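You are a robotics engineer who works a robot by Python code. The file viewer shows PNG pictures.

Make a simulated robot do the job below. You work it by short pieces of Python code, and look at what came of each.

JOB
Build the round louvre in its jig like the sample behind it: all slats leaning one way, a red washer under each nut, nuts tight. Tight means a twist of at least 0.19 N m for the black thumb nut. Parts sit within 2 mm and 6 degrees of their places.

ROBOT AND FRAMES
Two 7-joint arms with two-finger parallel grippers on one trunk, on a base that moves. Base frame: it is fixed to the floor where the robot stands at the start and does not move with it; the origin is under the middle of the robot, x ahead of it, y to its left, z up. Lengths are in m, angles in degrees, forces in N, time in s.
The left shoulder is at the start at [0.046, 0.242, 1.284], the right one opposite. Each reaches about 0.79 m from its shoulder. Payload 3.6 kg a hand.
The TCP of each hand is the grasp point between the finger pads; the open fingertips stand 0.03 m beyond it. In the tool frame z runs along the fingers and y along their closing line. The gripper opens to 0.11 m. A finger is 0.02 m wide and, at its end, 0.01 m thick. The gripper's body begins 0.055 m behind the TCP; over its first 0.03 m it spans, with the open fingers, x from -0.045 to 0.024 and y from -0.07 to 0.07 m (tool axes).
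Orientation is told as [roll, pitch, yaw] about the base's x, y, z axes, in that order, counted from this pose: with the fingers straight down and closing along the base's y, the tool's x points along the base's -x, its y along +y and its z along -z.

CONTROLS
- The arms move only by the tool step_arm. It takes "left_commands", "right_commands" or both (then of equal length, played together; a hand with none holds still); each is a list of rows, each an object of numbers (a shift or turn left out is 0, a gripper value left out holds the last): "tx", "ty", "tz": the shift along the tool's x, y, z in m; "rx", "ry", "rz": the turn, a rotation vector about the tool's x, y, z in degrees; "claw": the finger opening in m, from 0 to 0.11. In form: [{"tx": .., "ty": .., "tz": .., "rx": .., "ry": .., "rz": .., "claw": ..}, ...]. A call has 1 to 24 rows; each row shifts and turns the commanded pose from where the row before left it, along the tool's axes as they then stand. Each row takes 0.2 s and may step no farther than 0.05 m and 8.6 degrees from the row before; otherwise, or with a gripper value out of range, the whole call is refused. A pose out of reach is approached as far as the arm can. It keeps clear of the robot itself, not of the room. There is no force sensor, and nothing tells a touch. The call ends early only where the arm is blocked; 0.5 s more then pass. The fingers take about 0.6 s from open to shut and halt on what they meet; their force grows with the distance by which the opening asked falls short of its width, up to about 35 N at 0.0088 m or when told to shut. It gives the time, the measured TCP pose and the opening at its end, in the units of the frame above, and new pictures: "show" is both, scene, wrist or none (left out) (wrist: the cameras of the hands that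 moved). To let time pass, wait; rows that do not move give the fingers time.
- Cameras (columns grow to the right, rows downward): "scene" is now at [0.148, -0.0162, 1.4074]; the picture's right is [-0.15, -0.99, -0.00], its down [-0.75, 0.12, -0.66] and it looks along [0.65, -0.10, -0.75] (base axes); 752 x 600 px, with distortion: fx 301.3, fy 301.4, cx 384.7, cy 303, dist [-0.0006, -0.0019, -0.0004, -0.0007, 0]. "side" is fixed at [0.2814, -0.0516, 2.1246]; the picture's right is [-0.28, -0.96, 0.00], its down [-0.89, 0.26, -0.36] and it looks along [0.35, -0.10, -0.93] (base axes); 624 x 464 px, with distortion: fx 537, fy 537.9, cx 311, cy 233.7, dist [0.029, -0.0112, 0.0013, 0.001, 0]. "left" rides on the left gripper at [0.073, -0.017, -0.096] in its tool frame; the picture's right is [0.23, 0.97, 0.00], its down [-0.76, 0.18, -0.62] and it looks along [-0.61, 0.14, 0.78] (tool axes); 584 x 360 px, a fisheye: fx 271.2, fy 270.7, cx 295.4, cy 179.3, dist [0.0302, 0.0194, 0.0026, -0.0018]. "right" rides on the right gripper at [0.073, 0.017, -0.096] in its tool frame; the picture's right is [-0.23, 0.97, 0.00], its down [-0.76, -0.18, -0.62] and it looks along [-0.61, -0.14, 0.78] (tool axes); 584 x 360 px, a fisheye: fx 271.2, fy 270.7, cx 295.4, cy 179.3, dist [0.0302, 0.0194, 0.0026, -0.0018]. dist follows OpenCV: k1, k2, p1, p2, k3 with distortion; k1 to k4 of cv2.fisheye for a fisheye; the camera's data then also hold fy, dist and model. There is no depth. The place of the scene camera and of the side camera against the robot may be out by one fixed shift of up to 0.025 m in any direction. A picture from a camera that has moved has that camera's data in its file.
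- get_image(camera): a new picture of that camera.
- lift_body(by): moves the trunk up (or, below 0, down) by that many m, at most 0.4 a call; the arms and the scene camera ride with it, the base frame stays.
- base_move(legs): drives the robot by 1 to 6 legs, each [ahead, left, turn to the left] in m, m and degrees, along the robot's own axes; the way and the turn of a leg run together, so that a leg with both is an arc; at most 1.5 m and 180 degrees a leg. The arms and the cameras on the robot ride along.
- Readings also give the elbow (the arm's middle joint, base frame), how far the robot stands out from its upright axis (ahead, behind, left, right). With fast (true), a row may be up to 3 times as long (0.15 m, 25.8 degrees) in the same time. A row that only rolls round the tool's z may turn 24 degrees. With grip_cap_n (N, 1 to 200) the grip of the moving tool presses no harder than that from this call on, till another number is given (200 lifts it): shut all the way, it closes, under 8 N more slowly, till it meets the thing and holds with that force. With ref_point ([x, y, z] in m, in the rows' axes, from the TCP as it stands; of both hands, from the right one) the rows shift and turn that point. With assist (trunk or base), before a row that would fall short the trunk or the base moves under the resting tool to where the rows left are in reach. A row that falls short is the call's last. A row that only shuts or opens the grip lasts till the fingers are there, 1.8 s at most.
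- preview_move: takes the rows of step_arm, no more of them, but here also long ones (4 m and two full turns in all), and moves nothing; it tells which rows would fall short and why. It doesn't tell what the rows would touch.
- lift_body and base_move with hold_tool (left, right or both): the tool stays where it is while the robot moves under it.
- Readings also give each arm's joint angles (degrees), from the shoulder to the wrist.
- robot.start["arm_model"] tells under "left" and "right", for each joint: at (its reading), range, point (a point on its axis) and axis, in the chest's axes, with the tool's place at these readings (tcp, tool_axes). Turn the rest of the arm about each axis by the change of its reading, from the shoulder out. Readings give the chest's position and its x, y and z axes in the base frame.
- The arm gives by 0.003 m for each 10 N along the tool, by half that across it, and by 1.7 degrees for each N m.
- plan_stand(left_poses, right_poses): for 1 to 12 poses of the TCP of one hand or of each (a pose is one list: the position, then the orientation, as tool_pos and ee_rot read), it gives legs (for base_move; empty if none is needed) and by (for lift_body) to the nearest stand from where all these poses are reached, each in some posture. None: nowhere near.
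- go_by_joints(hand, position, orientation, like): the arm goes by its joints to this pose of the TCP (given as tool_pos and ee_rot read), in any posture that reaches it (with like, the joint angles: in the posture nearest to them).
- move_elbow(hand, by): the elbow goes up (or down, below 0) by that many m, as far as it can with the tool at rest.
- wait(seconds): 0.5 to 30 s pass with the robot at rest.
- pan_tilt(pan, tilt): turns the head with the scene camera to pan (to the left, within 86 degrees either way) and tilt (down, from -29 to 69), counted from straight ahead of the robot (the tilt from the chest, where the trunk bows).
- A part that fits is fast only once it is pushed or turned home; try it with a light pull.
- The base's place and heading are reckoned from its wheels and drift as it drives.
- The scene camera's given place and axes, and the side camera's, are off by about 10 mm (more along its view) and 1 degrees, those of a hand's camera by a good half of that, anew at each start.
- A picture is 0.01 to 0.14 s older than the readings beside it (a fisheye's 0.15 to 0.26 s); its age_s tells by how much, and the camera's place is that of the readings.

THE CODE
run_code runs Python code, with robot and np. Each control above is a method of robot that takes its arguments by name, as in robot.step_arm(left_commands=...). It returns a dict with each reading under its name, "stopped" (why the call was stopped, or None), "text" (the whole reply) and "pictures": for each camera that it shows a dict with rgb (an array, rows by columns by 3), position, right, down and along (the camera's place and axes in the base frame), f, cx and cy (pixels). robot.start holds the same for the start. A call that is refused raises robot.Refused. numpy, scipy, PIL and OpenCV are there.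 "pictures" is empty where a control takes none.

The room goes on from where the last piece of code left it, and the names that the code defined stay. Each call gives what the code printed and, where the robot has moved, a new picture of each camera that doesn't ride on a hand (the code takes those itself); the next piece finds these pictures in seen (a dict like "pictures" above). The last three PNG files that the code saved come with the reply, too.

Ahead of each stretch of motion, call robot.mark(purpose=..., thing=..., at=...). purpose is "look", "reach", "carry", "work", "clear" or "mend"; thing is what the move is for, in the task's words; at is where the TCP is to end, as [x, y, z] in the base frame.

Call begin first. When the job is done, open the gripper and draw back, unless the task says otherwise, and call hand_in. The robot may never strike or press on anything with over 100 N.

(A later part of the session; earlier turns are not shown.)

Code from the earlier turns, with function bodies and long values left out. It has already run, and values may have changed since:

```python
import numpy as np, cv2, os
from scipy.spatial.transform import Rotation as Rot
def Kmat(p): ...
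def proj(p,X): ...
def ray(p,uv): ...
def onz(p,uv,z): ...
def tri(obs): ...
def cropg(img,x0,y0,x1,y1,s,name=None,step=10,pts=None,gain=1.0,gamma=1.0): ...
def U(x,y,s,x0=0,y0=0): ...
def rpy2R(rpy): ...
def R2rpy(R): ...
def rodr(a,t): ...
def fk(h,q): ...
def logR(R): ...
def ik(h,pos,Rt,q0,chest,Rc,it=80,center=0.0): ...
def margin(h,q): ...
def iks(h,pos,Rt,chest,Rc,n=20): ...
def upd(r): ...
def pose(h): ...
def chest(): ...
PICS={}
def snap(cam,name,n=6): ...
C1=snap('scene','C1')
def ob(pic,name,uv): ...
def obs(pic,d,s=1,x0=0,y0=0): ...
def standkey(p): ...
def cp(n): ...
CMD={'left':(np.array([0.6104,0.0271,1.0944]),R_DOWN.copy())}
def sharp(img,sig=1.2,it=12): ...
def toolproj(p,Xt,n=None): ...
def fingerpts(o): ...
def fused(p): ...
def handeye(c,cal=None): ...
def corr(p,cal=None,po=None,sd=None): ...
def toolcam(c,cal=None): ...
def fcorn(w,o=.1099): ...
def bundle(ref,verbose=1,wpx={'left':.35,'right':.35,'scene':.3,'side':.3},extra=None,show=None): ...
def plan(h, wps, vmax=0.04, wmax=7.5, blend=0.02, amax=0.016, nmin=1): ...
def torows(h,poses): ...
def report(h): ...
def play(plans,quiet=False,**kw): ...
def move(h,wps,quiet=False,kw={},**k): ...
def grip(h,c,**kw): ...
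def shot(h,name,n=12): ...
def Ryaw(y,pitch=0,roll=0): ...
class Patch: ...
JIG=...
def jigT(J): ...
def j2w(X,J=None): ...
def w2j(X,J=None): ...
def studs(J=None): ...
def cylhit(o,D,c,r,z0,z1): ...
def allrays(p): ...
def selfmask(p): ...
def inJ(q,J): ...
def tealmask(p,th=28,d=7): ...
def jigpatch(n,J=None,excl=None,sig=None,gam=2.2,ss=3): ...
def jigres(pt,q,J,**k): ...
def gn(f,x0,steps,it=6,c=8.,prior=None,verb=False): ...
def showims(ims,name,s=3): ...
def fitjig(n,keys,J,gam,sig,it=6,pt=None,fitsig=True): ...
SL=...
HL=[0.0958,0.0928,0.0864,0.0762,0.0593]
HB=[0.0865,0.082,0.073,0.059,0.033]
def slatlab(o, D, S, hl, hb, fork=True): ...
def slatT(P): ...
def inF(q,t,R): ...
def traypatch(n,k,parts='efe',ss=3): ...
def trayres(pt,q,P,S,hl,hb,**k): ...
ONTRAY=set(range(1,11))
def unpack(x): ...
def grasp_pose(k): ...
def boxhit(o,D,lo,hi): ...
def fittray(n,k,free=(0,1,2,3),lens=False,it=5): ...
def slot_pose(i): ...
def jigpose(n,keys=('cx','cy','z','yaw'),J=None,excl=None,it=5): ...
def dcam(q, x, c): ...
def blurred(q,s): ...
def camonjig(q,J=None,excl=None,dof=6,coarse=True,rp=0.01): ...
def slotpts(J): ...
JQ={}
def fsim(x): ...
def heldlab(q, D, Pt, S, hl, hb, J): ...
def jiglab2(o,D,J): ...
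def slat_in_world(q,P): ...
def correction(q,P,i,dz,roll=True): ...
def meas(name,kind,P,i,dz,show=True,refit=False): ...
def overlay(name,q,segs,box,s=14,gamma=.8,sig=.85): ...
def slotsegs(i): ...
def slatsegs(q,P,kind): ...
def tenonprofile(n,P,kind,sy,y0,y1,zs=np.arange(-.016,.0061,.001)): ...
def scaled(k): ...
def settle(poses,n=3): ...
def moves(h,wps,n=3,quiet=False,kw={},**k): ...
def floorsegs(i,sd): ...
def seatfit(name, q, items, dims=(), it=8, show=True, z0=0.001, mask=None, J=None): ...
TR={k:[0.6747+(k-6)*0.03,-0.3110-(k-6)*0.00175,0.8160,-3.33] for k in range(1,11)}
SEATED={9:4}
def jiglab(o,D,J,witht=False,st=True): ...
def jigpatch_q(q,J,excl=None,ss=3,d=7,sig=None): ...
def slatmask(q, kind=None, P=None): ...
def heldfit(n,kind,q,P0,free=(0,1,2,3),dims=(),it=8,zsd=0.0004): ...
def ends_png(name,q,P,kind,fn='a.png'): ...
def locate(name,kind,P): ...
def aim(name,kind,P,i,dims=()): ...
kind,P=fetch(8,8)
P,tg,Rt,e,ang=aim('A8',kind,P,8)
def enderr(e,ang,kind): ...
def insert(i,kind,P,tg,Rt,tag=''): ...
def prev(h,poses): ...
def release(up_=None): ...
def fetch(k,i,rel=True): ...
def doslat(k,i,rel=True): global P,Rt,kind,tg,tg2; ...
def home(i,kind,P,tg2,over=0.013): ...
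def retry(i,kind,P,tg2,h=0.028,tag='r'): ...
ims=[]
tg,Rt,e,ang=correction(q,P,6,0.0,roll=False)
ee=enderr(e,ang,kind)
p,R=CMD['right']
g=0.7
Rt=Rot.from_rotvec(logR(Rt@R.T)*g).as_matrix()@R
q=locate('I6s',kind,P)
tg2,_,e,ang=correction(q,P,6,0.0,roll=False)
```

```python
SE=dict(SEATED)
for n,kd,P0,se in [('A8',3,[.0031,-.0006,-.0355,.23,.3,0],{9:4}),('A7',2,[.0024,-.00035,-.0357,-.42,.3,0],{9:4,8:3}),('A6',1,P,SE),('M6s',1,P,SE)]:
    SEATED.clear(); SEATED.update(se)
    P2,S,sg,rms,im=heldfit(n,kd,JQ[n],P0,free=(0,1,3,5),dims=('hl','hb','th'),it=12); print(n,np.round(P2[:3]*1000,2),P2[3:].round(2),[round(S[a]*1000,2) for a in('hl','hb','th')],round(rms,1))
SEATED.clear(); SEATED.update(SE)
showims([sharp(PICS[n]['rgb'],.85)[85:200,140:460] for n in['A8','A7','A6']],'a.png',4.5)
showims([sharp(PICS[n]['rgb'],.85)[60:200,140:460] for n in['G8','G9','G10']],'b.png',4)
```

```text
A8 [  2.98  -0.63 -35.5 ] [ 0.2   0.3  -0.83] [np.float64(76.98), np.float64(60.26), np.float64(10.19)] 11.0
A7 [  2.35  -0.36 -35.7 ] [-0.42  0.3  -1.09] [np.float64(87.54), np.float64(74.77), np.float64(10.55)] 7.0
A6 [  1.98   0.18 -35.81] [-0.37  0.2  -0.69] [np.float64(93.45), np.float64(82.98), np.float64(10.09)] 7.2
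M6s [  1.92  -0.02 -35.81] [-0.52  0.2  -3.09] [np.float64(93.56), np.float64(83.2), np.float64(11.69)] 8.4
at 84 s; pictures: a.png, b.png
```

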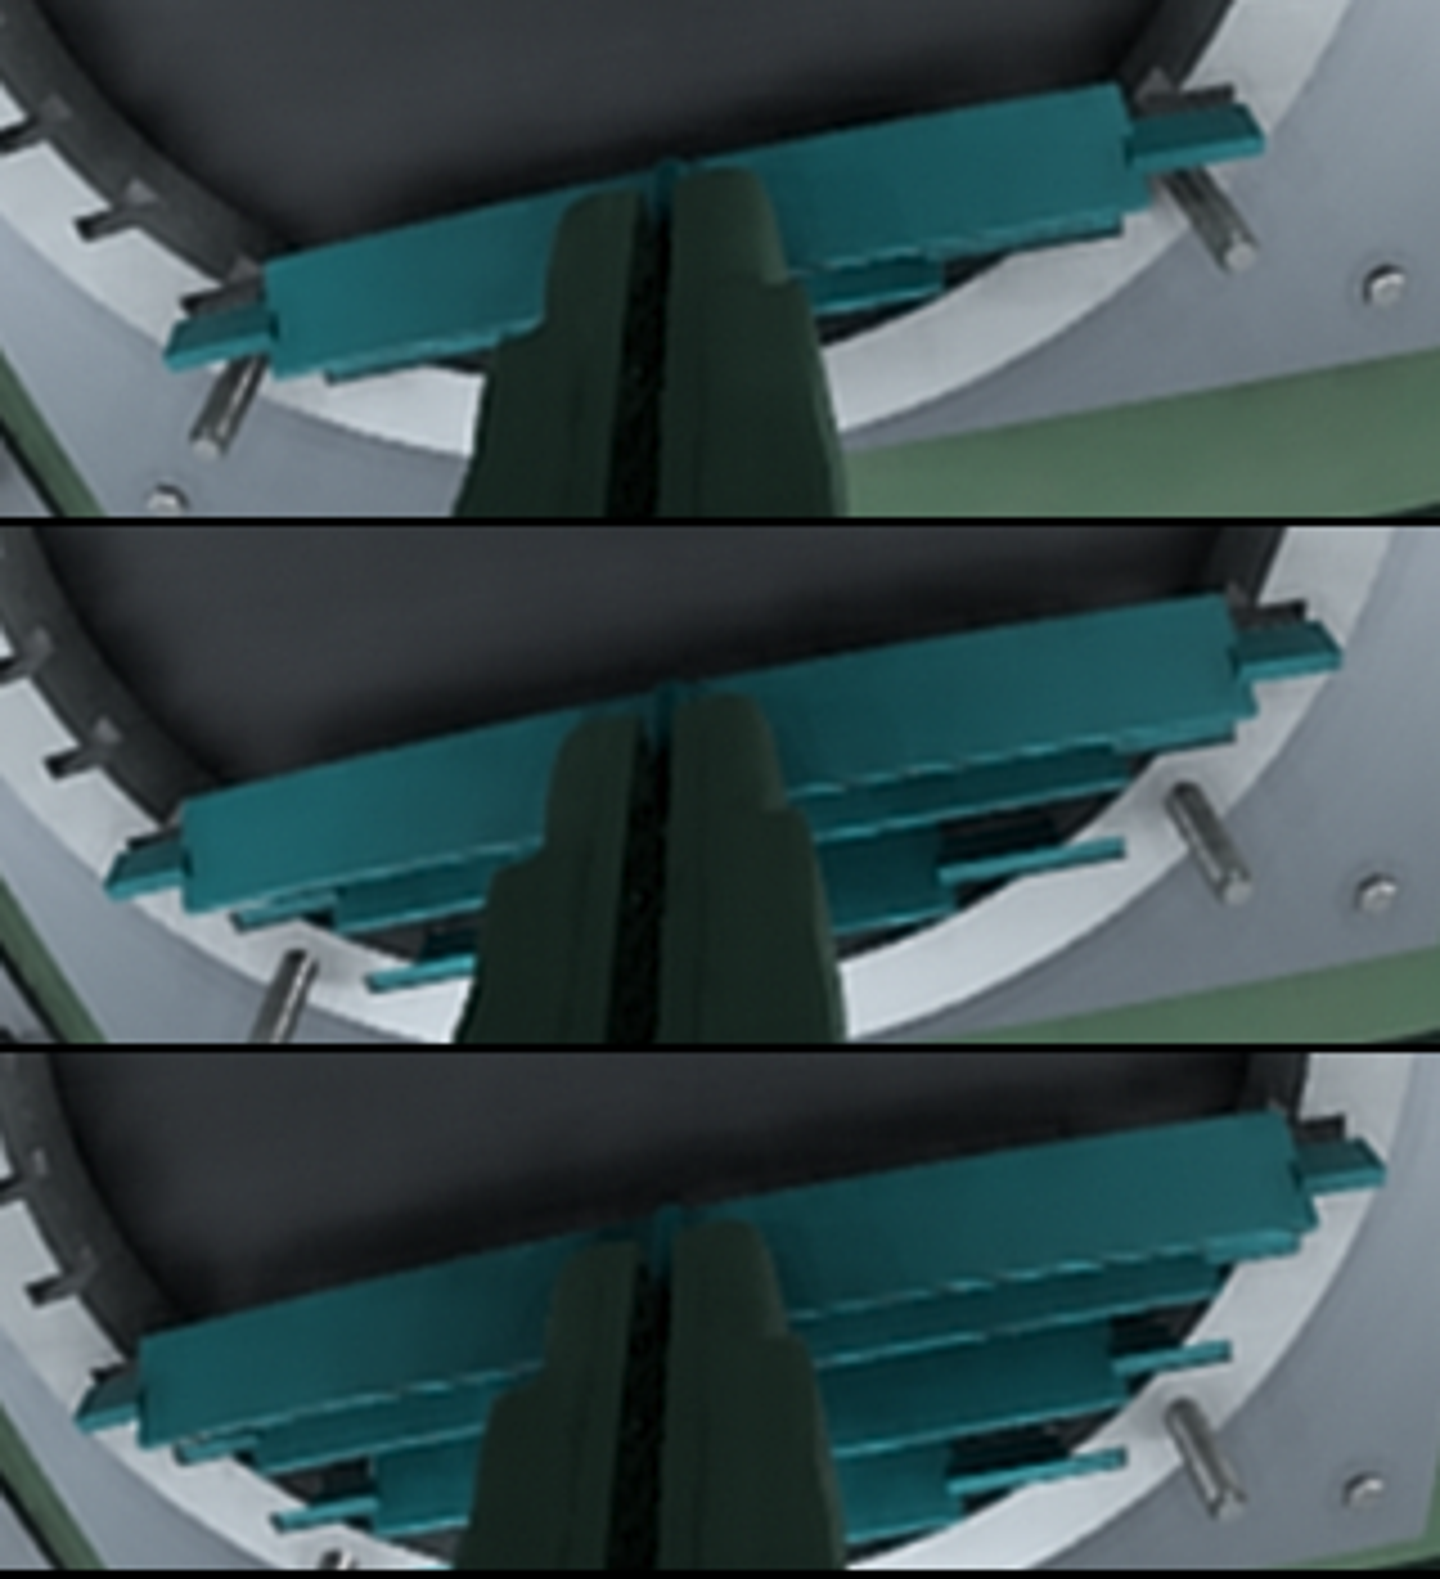

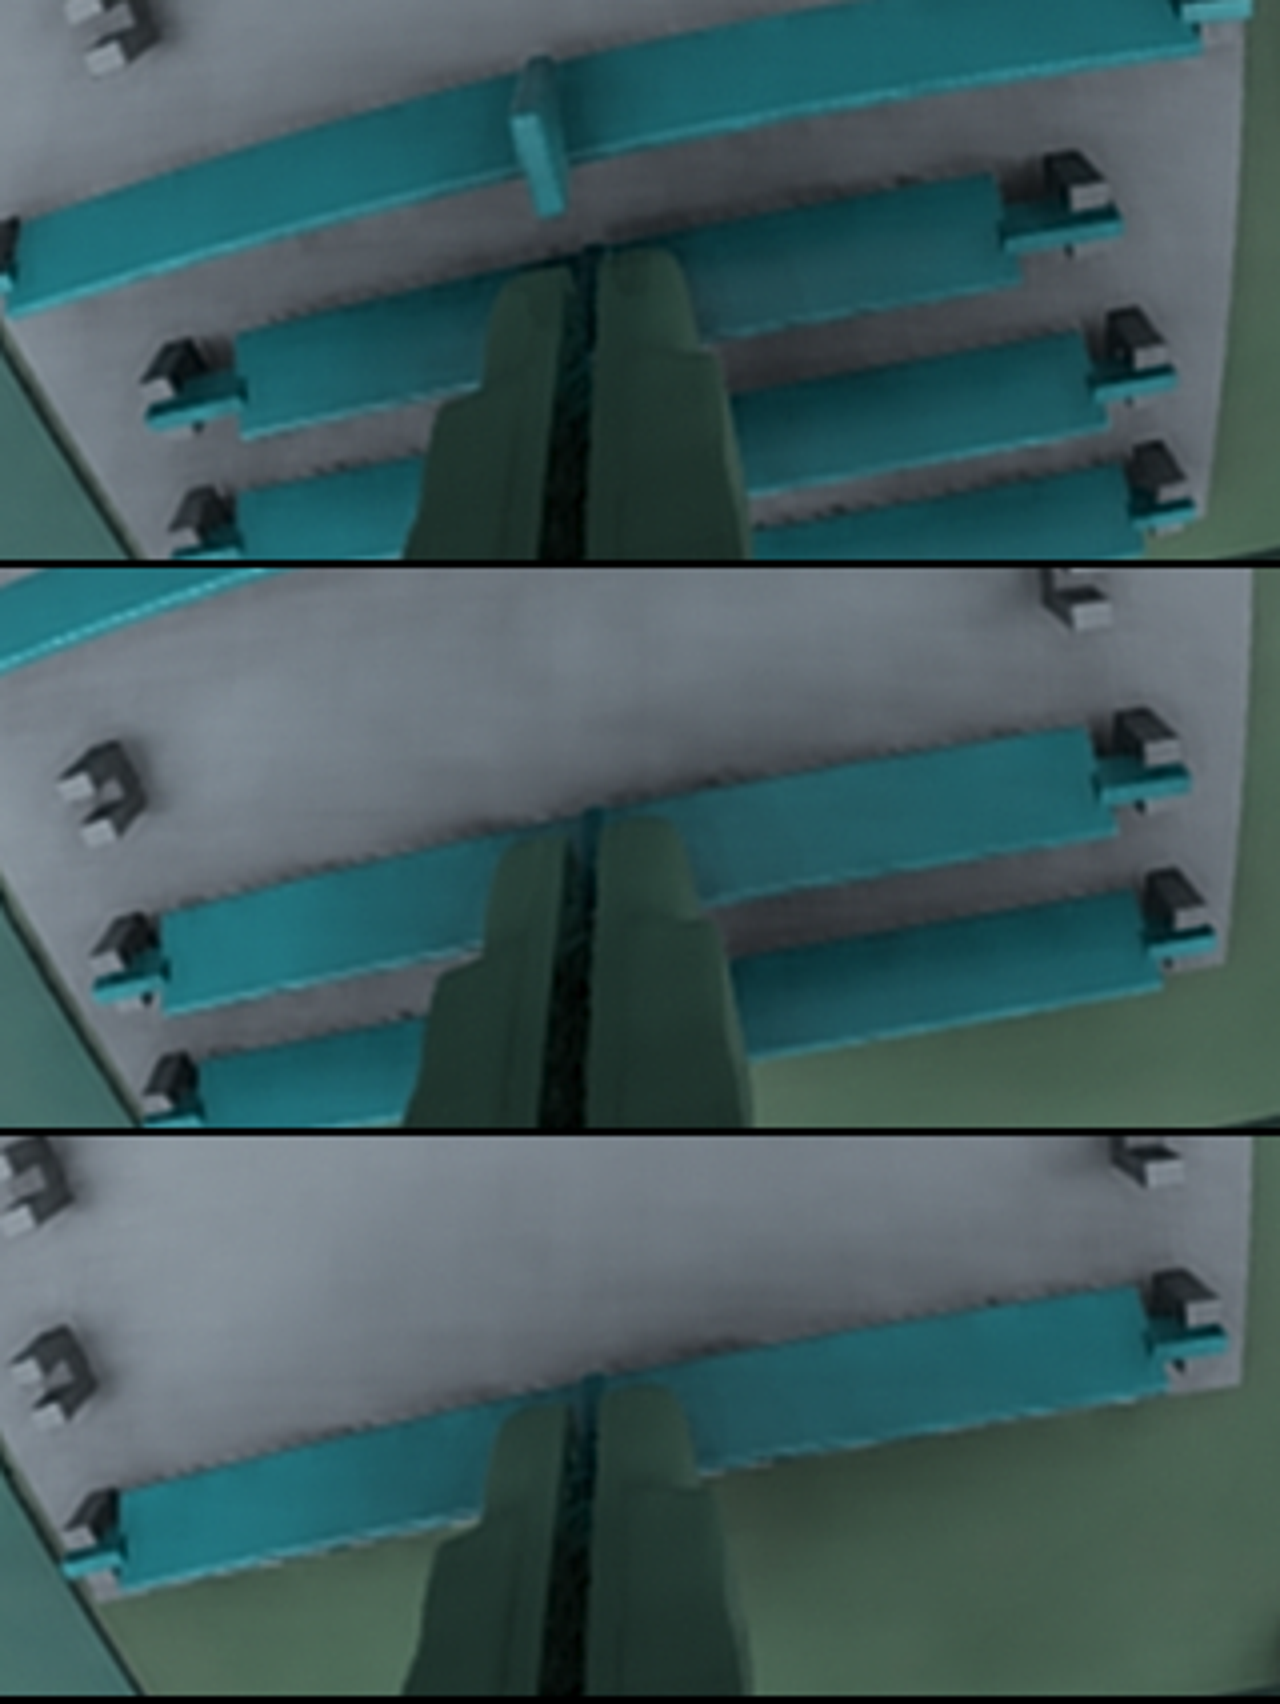

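```python
robot.mark(purpose='mend',thing='slat that did not catch',at=tg2.tolist())
moves('right',[(tg2+[0,0,0.012],None,None,0.006),(tg2+[0,0,0.065],None,None,0.03)],n=1,quiet=True)
moves('right',[(tg2+[0,0,0.025],None,None,0.025),(tg2+[0,0,0.012],None,None,0.01)],n=3,quiet=True)
q=locate('M6t',kind,P); tg,Rt,e,ang=correction(q,P,6,0.0,roll=False); ee=enderr(e,ang,kind); print(ee)
assert np.abs(ee).max()<1.1
p,R=CMD['right']; g=0.7; tg[:2]=p[:2]+(tg[:2]-p[:2])*g; Rt=Rot.from_rotvec(logR(Rt@R.T)*g).as_matrix()@R
moves('right',[(tg+[0,0,0.0106],Rt,None,0.0015),(tg+[0,0,0.004],Rt,None,0.002),(tg+[0,0,-0.001],Rt,None,0.003)],blend=0.0003,n=2)
q=locate('I6t',kind,P); tg2,_,e,ang=correction(q,P,6,0.0,roll=False)
```

```text
M6t jig rms 6.6 cam off [ 0.7  0.2 -0.2] [ 0.19  0.   -0.03]
slat-slot mm [-0.86  0.32 10.59] deg [ 0.27 -0.01 -0.24]
[-0.477 -1.246]
Traceback (most recent call last):
  File "code64", line 6, in <module>
    assert np.abs(ee).max()<1.1
           ^^^^^^^^^^^^^^^^^^^^
AssertionError
at 87 s; pictures: scene, side
```

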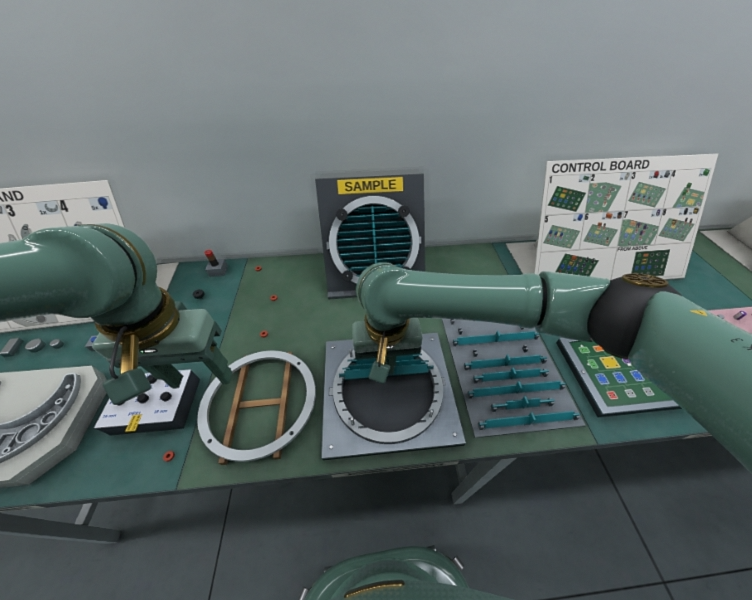

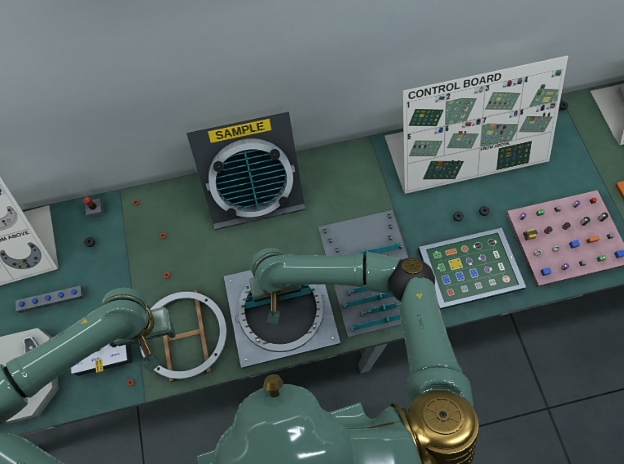

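```python
moves('right',[(tg+[0,0,0.0113],Rt,None,0.004)],n=2,quiet=True)
q=locate('M6u',kind,P); tg,Rt,e,ang=correction(q,P,6,0.0,roll=False); ee=enderr(e,ang,kind); print(ee)
assert np.abs(ee).max()<1.1
p,R=CMD['right']; g=0.7; tg[:2]=p[:2]+(tg[:2]-p[:2])*g; Rt=Rot.from_rotvec(logR(Rt@R.T)*g).as_matrix()@R
moves('right',[(tg+[0,0,0.0106],Rt,None,0.0015),(tg+[0,0,0.004],Rt,None,0.002),(tg+[0,0,-0.001],Rt,None,0.003)],blend=0.0003,n=2)
q=locate('I6t',kind,P); tg2,_,e,ang=correction(q,P,6,0.0,roll=False)
```

```text
M6u jig rms 6.3 cam off [ 0.6  0.3 -0.4] [0.09 0.04 0.02]
slat-slot mm [ 0.81  0.21 11.23] deg [0.28 0.02 0.29]
[0.341  1.2748]
Traceback (most recent call last):
  File "code65", line 4, in <module>
    assert np.abs(ee).max()<1.1
           ^^^^^^^^^^^^^^^^^^^^
AssertionError
at 88 s; pictures: scene, side
```

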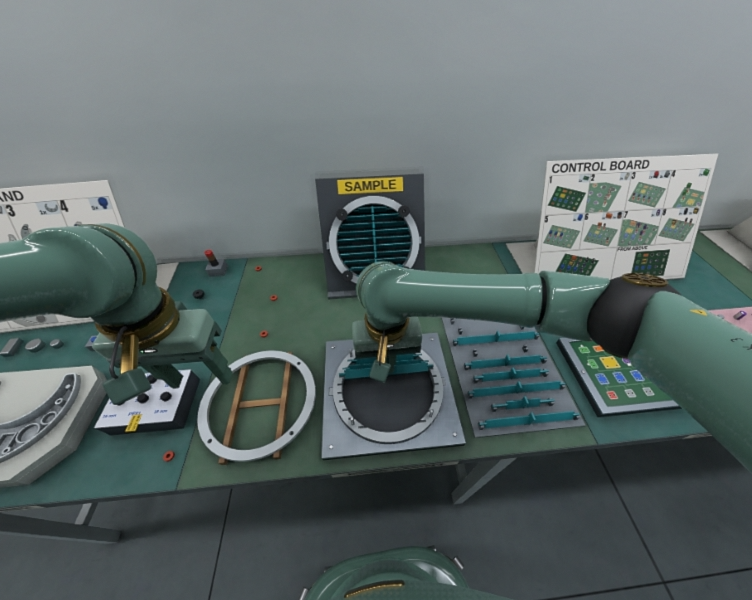

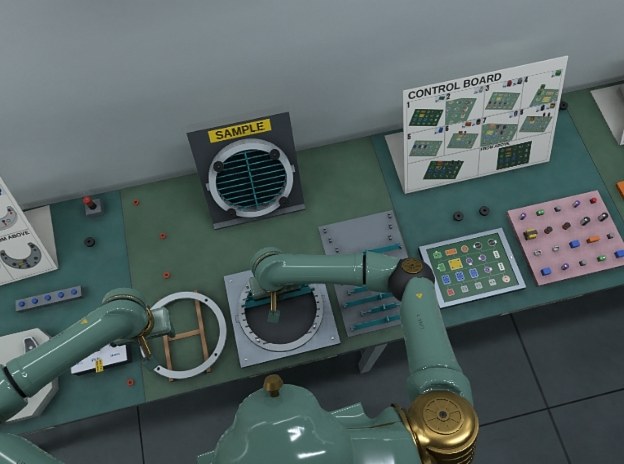

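```python
p,R=CMD['right']; g=0.85; tg[:2]=p[:2]+(tg[:2]-p[:2])*g; Rt=Rot.from_rotvec(logR(Rt@R.T)*g).as_matrix()@R
moves('right',[(tg+[0,0,0.0110],Rt,None,0.0008),(tg+[0,0,0.004],Rt,None,0.002),(tg+[0,0,0.004],Rt,None,0.003)][:2],blend=0.0003,n=1)
if pose('right')[0][2]-CMD['right'][0][2]<0.003:
    moves('right',[(tg+[0,0,-0.001],Rt,None,0.003)],n=2)
q=locate('I6t',kind,P); tg2,_,e,ang=correction(q,P,6,0.0,roll=False)
```

```text
right t 89.6 cmd [ 0.6519 -0.0608  0.8612] [-0.1   0.   -2.91] err mm [ 0.5 -1.1 -0.6] deg [ 0.11  0.09 -0.19] open 0.003 q [69.5, 19.6, -87.4, 88.6, 95.8, -100.1, 103.9]
right t 90.4 cmd [ 0.6519 -0.0608  0.8562] [-0.1   0.   -2.91] err mm [-1.   0.5  2. ] deg [ 0.1  -0.01 -0.39] open 0.003 q [69.1, 19.4, -87.4, 88.2, 95.2, -99.7, 103.6]
I6t jig rms 5.7 cam off [ 0.6  0.8 -0.3] [-0.02 -0.08 -0.03]
slat-slot mm [-0.11 -0.25  0.41] deg [ 0.2  -0.07 -0.33]
at 90 s; pictures: scene, side
```

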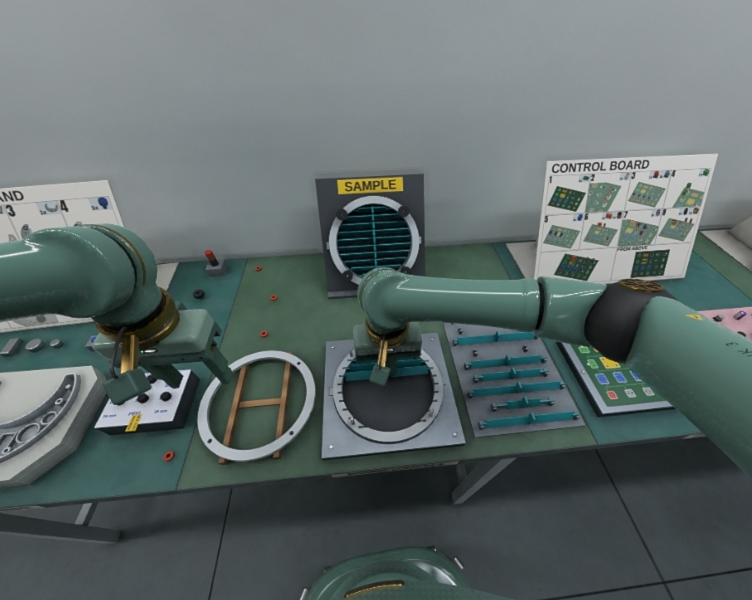

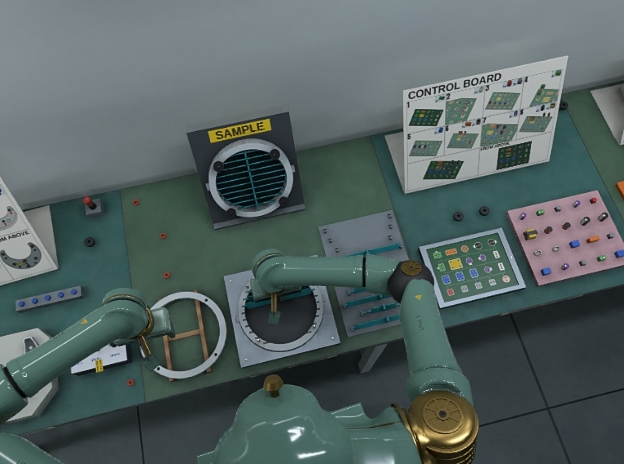

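```python
OT=set(ONTRAY); ONTRAY.update(range(1,11)); ims=[]
SL.update(fz=-0.0016)
for n,ks in [('R2',range(1,11)),('R3',(4,5,6,7,8)),('G8',(7,9,10)),('G9',(7,10)),('G10',(7,))]:
    for k in ks:
        if n[0]=='G': ONTRAY.clear(); ONTRAY.update([j for j in range(1,11) if j!=6 and not(8<=j<int(n[1:]))])
        try:
            P_,a,b,sg,rms,im=fittray(n,k,free=(0,1,3),lens=True,it=10); print(n,k,np.round((P_[:2]-TR[k][:2])*1000,1),round(P_[3],2),'hl',round(a*1000,1),'hb',round(b*1000,1),np.round(sg[-2:]*1000,2),round(rms,1))
        except Exception as ex: print(n,k,ex)
ONTRAY.clear(); ONTRAY.update(OT)
C3=snap('scene','C3'); cropg(sharp(C1['rgb'],.6,6),430,300,575,440,10,'a.png',gamma=.8)
```

```text
R2 1 [ 0.2 -0.1] -3.52 hl 93.9 hb 84.0 [0.15 0.41] 8.0
R2 2 [-0.2 -0.1] -3.38 hl 59.6 hb 33.0 [0.16 0.22] 9.7
R2 3 [-0.3 -0.1] -3.29 hl 96.7 hb 87.0 [0.14 0.24] 9.9
R2 4 [-0.4 -0.1] -3.27 hl 76.7 hb 60.5 [0.15 0.27] 12.0
R2 5 [-0.6 -0. ] -3.37 hl 87.1 hb 74.9 [0.14 0.33] 12.4
R2 6 [-0.5 -0. ] -3.36 hl 59.8 hb 33.2 [0.14 0.31] 10.4
R2 7 [-0.5  0.1] -3.16 hl 96.5 hb 87.0 [0.17 0.37] 10.8
R2 8 [-0.5  0.1] -3.3 hl 76.4 hb 59.6 [0.19 0.36] 12.4
R2 9 [-2.6  0.3] -3.25 hl 86.4 hb 76.2 [0.26 0.61] 9.0
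R2 10 'NoneType' object has no attribute 'res'
R3 4 [-0.1  0. ] -3.29 hl 76.7 hb 60.5 [0.09 0.23] 13.5
R3 5 [-0.3  0.1] -3.28 hl 87.1 hb 75.9 [0.08 0.16] 12.5
R3 6 [-0.3  0. ] -3.2 hl 59.9 hb 32.9 [0.1  0.21] 11.6
R3 7 [-0.5  0.1] -3.14 hl 96.5 hb 87.1 [0.11 0.18] 10.7
R3 8 [-0.5  0.2] -3.22 hl 76.8 hb 60.5 [0.2  0.41] 12.0
G8 7 [0.4 0.1] -3.21 hl 96.4 hb 86.7 [0.09 0.1 ] 12.4
G8 9 [-0.1  0.1] -3.28 hl 86.8 hb 74.2 [0.11 0.16] 14.6
G8 10 [-1.9  0.3] -3.12 hl 92.3 hb 83.2 [0.13 0.23] 7.9
G9 7 [-0.3 -0.5] -3.3 hl 96.5 hb 86.8 [0.15 0.1 ] 13.7
G9 10 [-0.8 -0.4] -3.21 hl 93.6 hb 82.7 [0.1  0.15] 13.2
G10 7 [ 0.5 -0.2] -4.02 hl 96.5 hb 86.5 [0.99 1.02] 19.4
at 90 s; pictures: a.png
```

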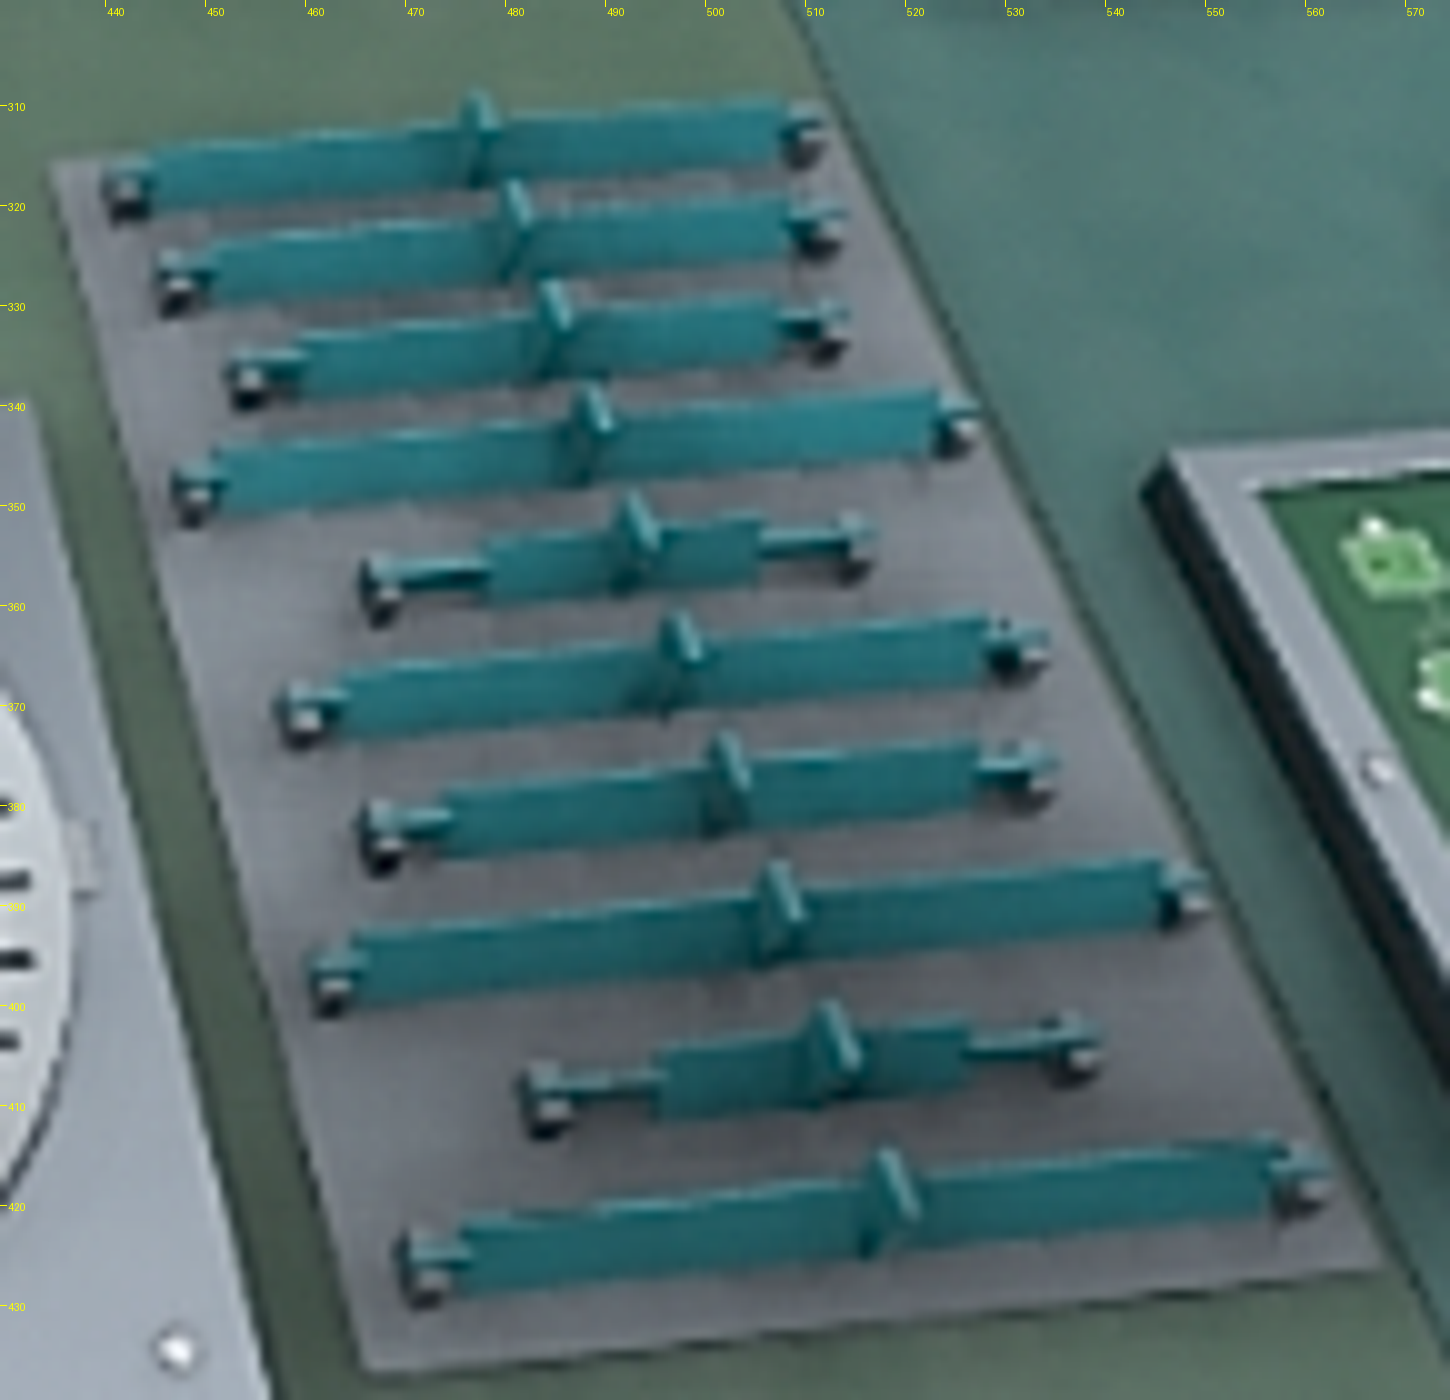

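```python
HB[0]=0.0869; HB[1]=0.0832
robot.mark(purpose='work',thing='slat in its slots',at=tg2.tolist())
zf=tg[2]+0.0003
moves('right',[([tg[0],tg[1],zf-0.016],None,None,0.006)],n=2)
q=locate('H6t',kind,P); correction(q,P,6,0.0,roll=False)
moves('right',[([tg[0],tg[1],zf-0.001],None,None,0.007),([tg[0],tg[1],zf+0.0015],None,None,0.0015)],n=4)
q=locate('U6t',kind,P); correction(q,P,6,0.0,roll=False); ends_png('U6t',q,P,kind)
```

```text
right t 91.5 cmd [ 0.6519 -0.0608  0.8415] [-0.1   0.   -2.91] err mm [-1.   0.7 16.4] deg [-0.02 -0.4  -0.29] open 0.003 q [68.9, 19.1, -87.4, 87.6, 94.8, -99.6, 103.2]
H6t jig rms 5.8 cam off [ 0.4  0.4 -0.3] [ 0.17  0.01 -0.11]
slat-slot mm [-0.01 -0.07  0.17] deg [ 0.23 -0.38 -0.31]
right t 93.4 cmd [ 0.6519 -0.0608  0.859 ] [-0.1   0.   -2.91] err mm [-1.2  0.5  0.5] deg [ 0.1  -0.01 -0.09] open 0.003 q [69.3, 19.6, -87.5, 88.7, 95.4, -99.8, 103.8]
U6t jig rms 5.4 cam off [ 1.1  0.6 -0.3] [ 0.07 -0.01 -0.21]
slat-slot mm [-0.03 -0.47  1.81] deg [ 0.26 -0.03 -0.26]
at 93 s; pictures: scene, side, a.png
```

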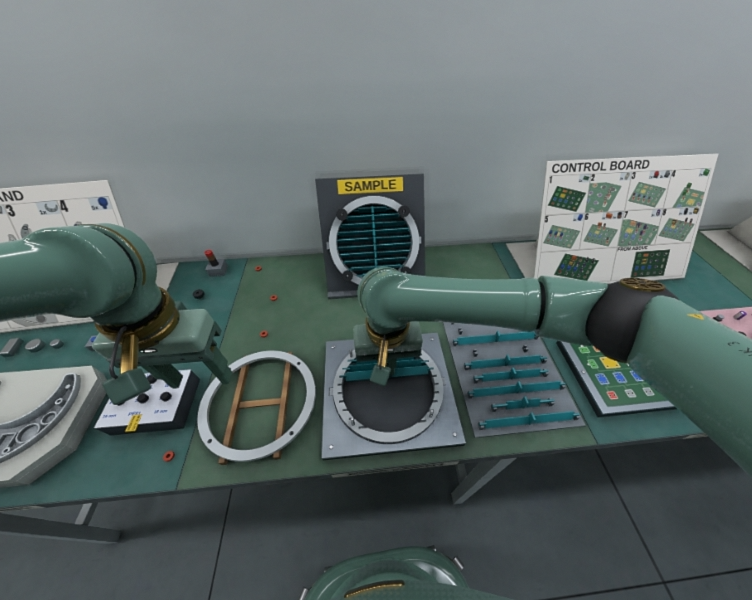

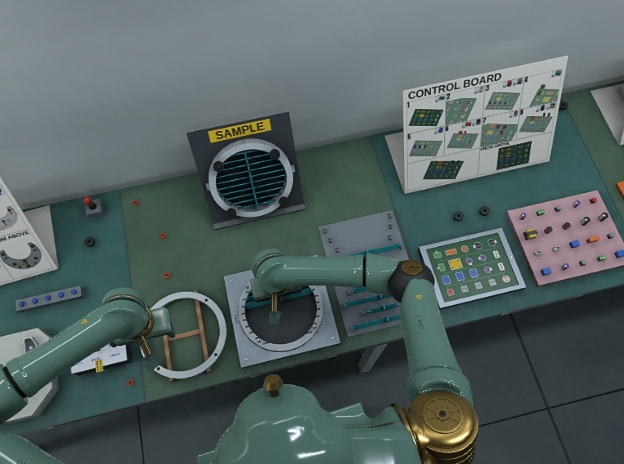

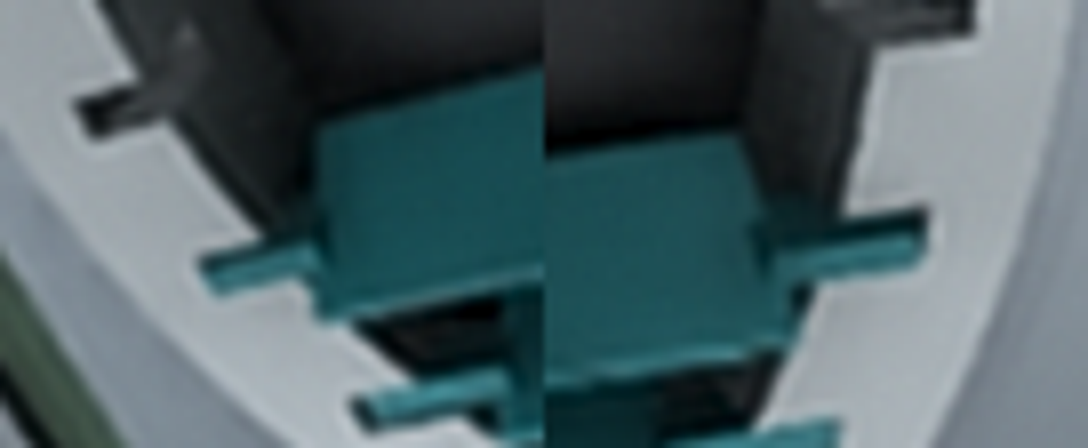

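```python
moves('right',[([tg[0],tg[1]+0.0002,zf-0.001],None,None,0.003)],n=0,quiet=True)
SEATED[6]=1
def insert(i,kind,P,tg,Rt,tag='',g0=0.8):
    for tr in range(3):
        p,R=CMD['right']; tg[:2]=p[:2]+(tg[:2]-p[:2])*g0; Rt=Rot.from_rotvec(logR(Rt@R.T)*g0).as_matrix()@R
        moves('right',[(tg+[0,0,0.0113],Rt,None,0.004)],n=2,quiet=True)
        q=locate('B%d%s%d'%(i,tag,tr),kind,P); tg,Rt,e,ang=correction(q,P,i,0.0,roll=False); ee=enderr(e,ang,kind); print('ends',ee.round(2))
        if np.abs(ee).max()<1.15 and abs(e[1])<.0012: break
    else: raise RuntimeError('not aligned')
    p,R=CMD['right']; g=0.75; tg[:2]=p[:2]+(tg[:2]-p[:2])*g; Rt=Rot.from_rotvec(logR(Rt@R.T)*g).as_matrix()@R
    moves('right',[(tg+[0,0,0.0106],Rt,None,0.0012),(tg+[0,0,0.005],Rt,None,0.002)],blend=0.0003,n=0,quiet=True)
    dz=pose('right')[0][2]-CMD['right'][0][2]; print('lag',round(dz*1000,1))
    if dz<0.0035: moves('right',[(tg+[0,0,-0.0012],Rt,None,0.003)],n=3)
    else: moves('right',[(tg+[0,0,0.005],Rt)],n=1)
    n='I%d%s'%(i,tag); q=locate(n,kind,P); tg2,_,e,ang=correction(q,P,i,0.0,roll=False); print('ends',enderr(e,ang,kind).round(2)); ends_png(n,q,P,kind)
    return tg,e
kind,P=fetch(7,5)
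P,tg,Rt,e,ang=aim('A5',kind,P,5)
assert np.abs(e[:2]).max()<.003 and abs(ang[2])<1.5 and abs(e[2]-.0135)<.002
tg,e=insert(5,kind,P,tg,Rt)
```

```text
right t 97.3 cmd [ 0.7015 -0.3126  0.8513] [ 0.   0.  -3.2] err mm [1.  0.1 2.1] deg [ 0.08 -0.31 -0.2 ] open 0.0177 q [65.4, 47.5, -78.3, 83.1, 97.5, -90.7, 66.0]
right t 97.9 cmd [ 0.7015 -0.3126  0.8513] [ 0.   0.  -3.2] err mm [0.5 0.2 2.2] deg [ 0.09 -0.11 -0.1 ] open 0.0029 q [65.4, 47.4, -78.3, 83.0, 97.7, -91.0, 65.9]
right t 101.2 cmd [ 0.6344 -0.0579  0.8704] [-0.1  0.  -3.1] err mm [0.8 2.2 0.7] deg [ 0.2  -0.01 -0.3 ] open 0.0029 q [70.1, 20.7, -88.0, 93.8, 96.8, -101.8, 108.9]
A5 jig rms 7.7 cam off [-0.6 -0.8  0.6] [ 0.02 -0.15 -0.13]
held [  2.43  -0.23 -35.88] -0.49 hl 96.9 nominal 96.4 hb 88.1 rms 6.6
slat-slot mm [-0.65  0.95 15.19] deg [ 0.35 -0.1  -0.65]
B50 jig rms 7.6 cam off [0.8 0.  0.6] [ 0.09 -0.08 -0.17]
slat-slot mm [-0.07  0.12 10.32] deg [ 0.27 -0.05 -0.11]
ends [ 0.13 -0.26]
lag 0.4
right t 104.7 cmd [ 0.6349 -0.0588  0.855 ] [-0.1   0.   -2.49] err mm [-0.   1.1  2.2] deg [ 0.09 -0.3  -0.21] open 0.0029 q [68.5, 20.3, -88.2, 92.2, 94.5, -100.3, 106.8]
I5 jig rms 6.9 cam off [ 0.3  0.  -0.4] [ 0.03 -0.   -0.21]
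slat-slot mm [ 0.08 -0.02  1.11] deg [ 0.17 -0.23 -0.08]
ends [ 0.22 -0.06]
at 105 s; pictures: scene, side, b.png, a.png
```

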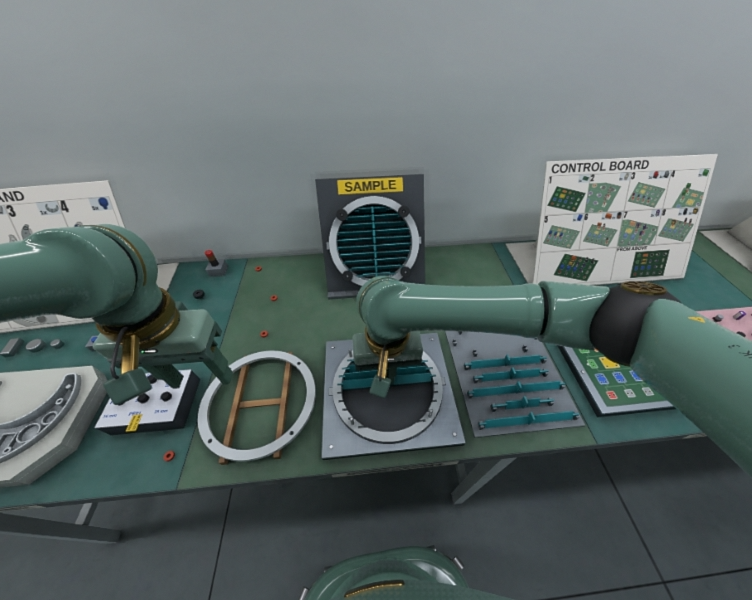

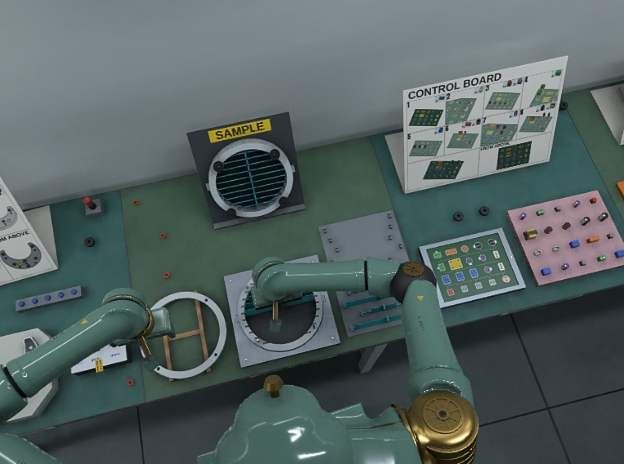

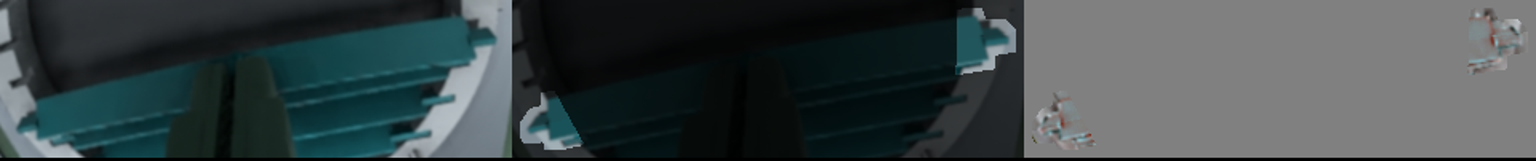

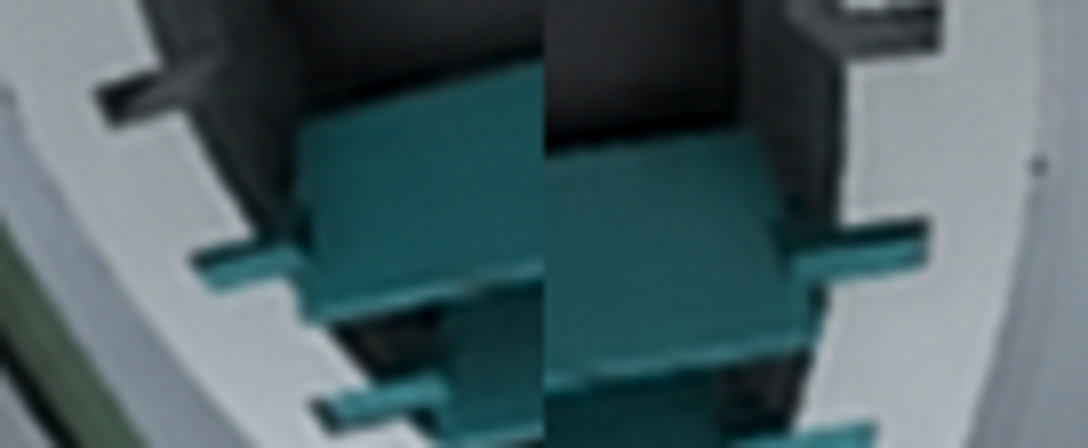

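```python
robot.mark(purpose='work',thing='slat in its slots',at=tg.tolist())
p=CMD['right'][0].copy(); zf=p[2]+0.0012+0.0004
moves('right',[([p[0],p[1],zf-0.011],None,None,0.005)],n=3)
q=locate('H5',kind,P); correction(q,P,5,0.0,roll=False); ends_png('H5',q,P,kind,'b.png')
moves('right',[([p[0],p[1],zf-0.001],None,None,0.007),([p[0],p[1],zf+0.0018],None,None,0.0015)],n=4)
q=locate('U5',kind,P); correction(q,P,5,0.0,roll=False); ends_png('U5',q,P,kind)
```

```text
right t 105.8 cmd [ 0.6349 -0.0588  0.8456] [-0.1   0.   -2.49] err mm [-0.3  1.1 11.5] deg [ 0.18 -0.41 -0.21] open 0.0029 q [68.3, 20.2, -88.1, 91.7, 94.2, -100.0, 106.2]
H5 jig rms 7.2 cam off [-0.2 -0.  -0.4] [-0.01  0.04 -0.21]
slat-slot mm [0.09 0.1  0.1 ] deg [ 0.28 -0.32 -0.06]
right t 107.5 cmd [ 0.6349 -0.0588  0.8584] [-0.1   0.   -2.49] err mm [-0.5  1.6 -0.3] deg [-0.    0.   -0.31] open 0.0029 q [68.6, 20.4, -88.2, 92.3, 94.7, -100.3, 106.7]
U5 jig rms 6.9 cam off [-0.8  0.3 -1.3] [-0.17 -0.69 -0.06]
slat-slot mm [0.04 0.05 0.33] deg [ 0.01 -0.72  0.03]
at 108 s; pictures: scene, side, b.png, a.png
```

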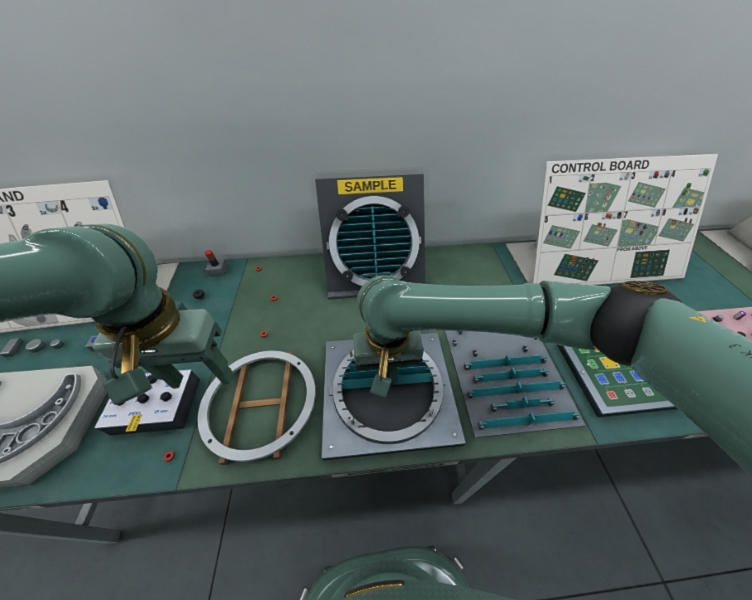

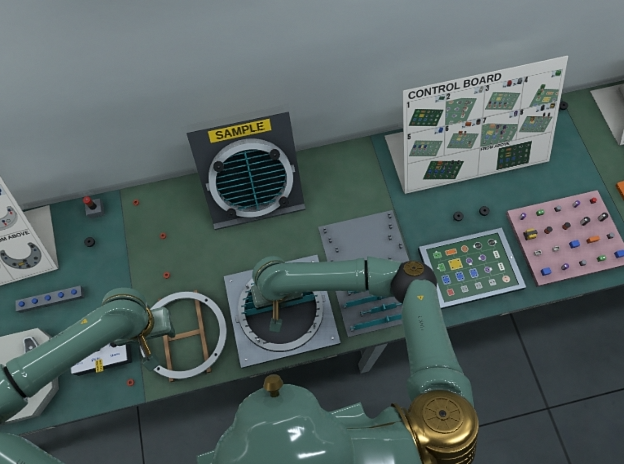

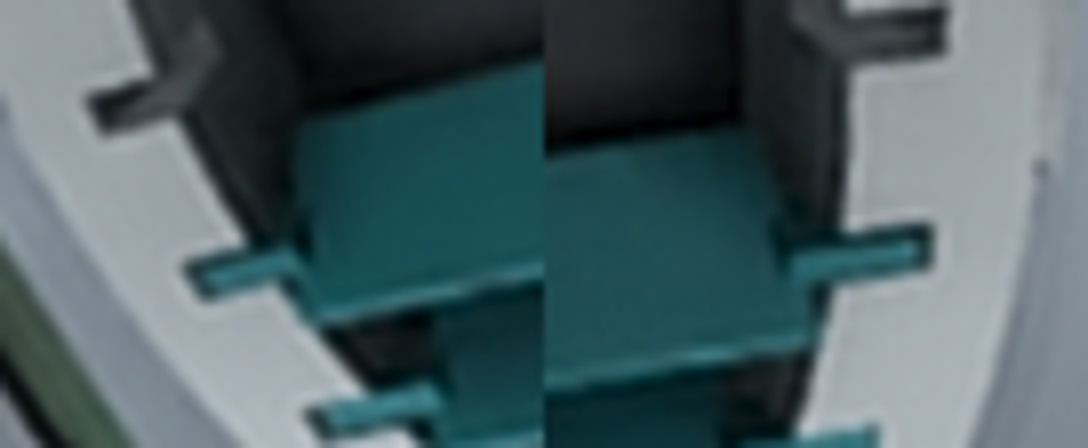

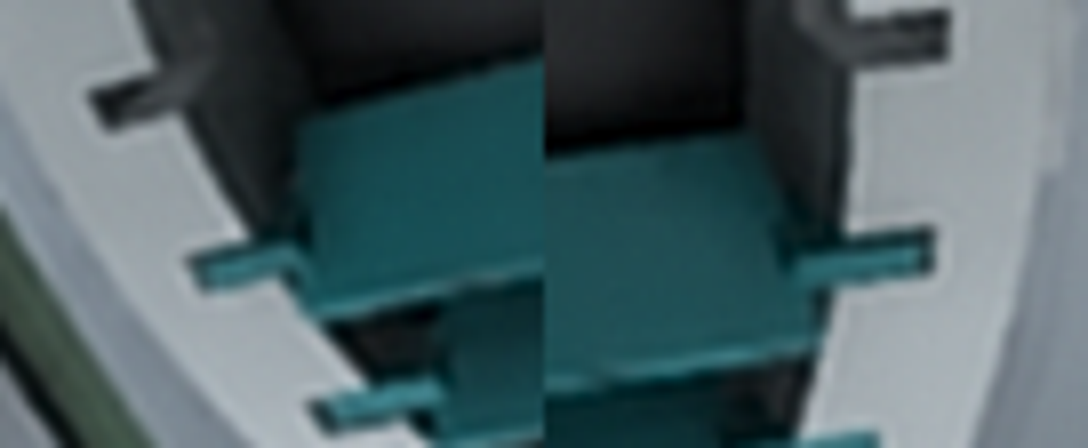

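```python
moves('right',[([p[0],p[1],zf-0.0007],None,None,0.003)],n=0,quiet=True)
SEATED[5]=0; HB[0]=0.0875
def insert(i,kind,P,tg,Rt,tag='',g0=0.8,stop=0.005):
    for tr in range(3):
        p,R=CMD['right']; tg[:2]=p[:2]+(tg[:2]-p[:2])*g0; Rt=Rot.from_rotvec(logR(Rt@R.T)*g0).as_matrix()@R
        moves('right',[(tg+[0,0,0.0118],Rt,None,0.004)],n=2,quiet=True)
        q=locate('B%d%s%d'%(i,tag,tr),kind,P); tg,Rt,e,ang=correction(q,P,i,0.0,roll=False); ee=enderr(e,ang,kind); print('ends',ee.round(2))
        if np.abs(ee).max()<1.15 and abs(e[1])<.0012: break
    else: raise RuntimeError('not aligned')
    p,R=CMD['right']; g=0.75; tg[:2]=p[:2]+(tg[:2]-p[:2])*g; Rt=Rot.from_rotvec(logR(Rt@R.T)*g).as_matrix()@R
    moves('right',[(tg+[0,0,0.011],Rt,None,0.0012),(tg+[0,0,stop],Rt,None,0.002)],blend=0.0003,n=2,quiet=True)
    n='I%d%s'%(i,tag); q=locate(n,kind,P); tg2,_,e,ang=correction(q,P,i,0.0,roll=False); print('ends',enderr(e,ang,kind).round(2)); ends_png(n,q,P,kind)
    return tg,e
kind,P=fetch(3,4)
P,tg,Rt,e,ang=aim('A4',kind,P,4)
assert np.abs(e[:2]).max()<.003 and abs(ang[2])<1.5 and abs(e[2]-.0135)<.0025
tg,e=insert(4,kind,P,tg,Rt)
if e[2]<.0075:
    moves('right',[(tg+[0,0,-0.0012],None,None,0.003)],n=3); q=locate('J4',kind,P); correction(q,P,4,0.0,roll=False); ends_png('J4',q,P,kind)
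```

```text
right t 111.9 cmd [ 0.5815 -0.3056  0.8513] [ 0.   0.  -3.2] err mm [-0.4 -1.3  2.3] deg [ 0.29 -0.12  0.  ] open 0.0176 q [60.6, 63.2, -84.0, 112.8, 89.8, -86.1, 80.8]
right t 112.5 cmd [ 0.5815 -0.3056  0.8513] [ 0.   0.  -3.2] err mm [-0.9 -1.   2.3] deg [ 0.29 -0.22  0.  ] open 0.0027 q [60.6, 63.3, -84.0, 113.0, 89.6, -86.1, 80.9]
right t 115.6 cmd [ 0.6174 -0.0569  0.8709] [-0.1  0.  -3.1] err mm [-1.3 -0.4 -0.2] deg [ 0.3  -0.02 -0.1 ] open 0.0027 q [69.4, 21.6, -88.5, 97.7, 96.1, -102.4, 111.9]
A4 jig rms 7.4 cam off [-0.1 -0.2 -0. ] [ 0.07 -0.13  0.  ]
held [  3.99  -0.69 -36.33] 0.09 hl 97.01 nominal 96.4 hb 88.3 rms 6.8
slat-slot mm [ 0.74  0.35 13.79] deg [ 0.46 -0.11  0.22]
B40 jig rms 7.5 cam off [-0.4 -0.4 -0.6] [-0.   -0.09 -0.01]
slat-slot mm [ 0.28 -0.54 11.43] deg [ 0.41 -0.11  0.24]
ends [-0.12  0.68]
I4 jig rms 7.3 cam off [-0.1 -0.2 -0.5] [ 0.05 -0.08 -0.01]
slat-slot mm [-0.37  0.56  6.62] deg [-0.03 -0.18 -0.21]
ends [-0.01 -0.73]
right t 118.9 cmd [ 0.6166 -0.0567  0.8563] [-0.1   0.   -3.46] err mm [-1.2  0.8  3.1] deg [ 0.29 -0.12 -0.24] open 0.0027 q [67.9, 21.3, -88.8, 96.5, 94.0, -101.1, 111.1]
J4 jig rms 7.3 cam off [ 0.6 -1.2 -1. ] [-0.   -0.12  0.23]
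slat-slot mm [-0.    0.17  1.34] deg [ 0.42 -0.21 -0.02]
at 119 s; pictures: scene, side, b.png, a.png
```

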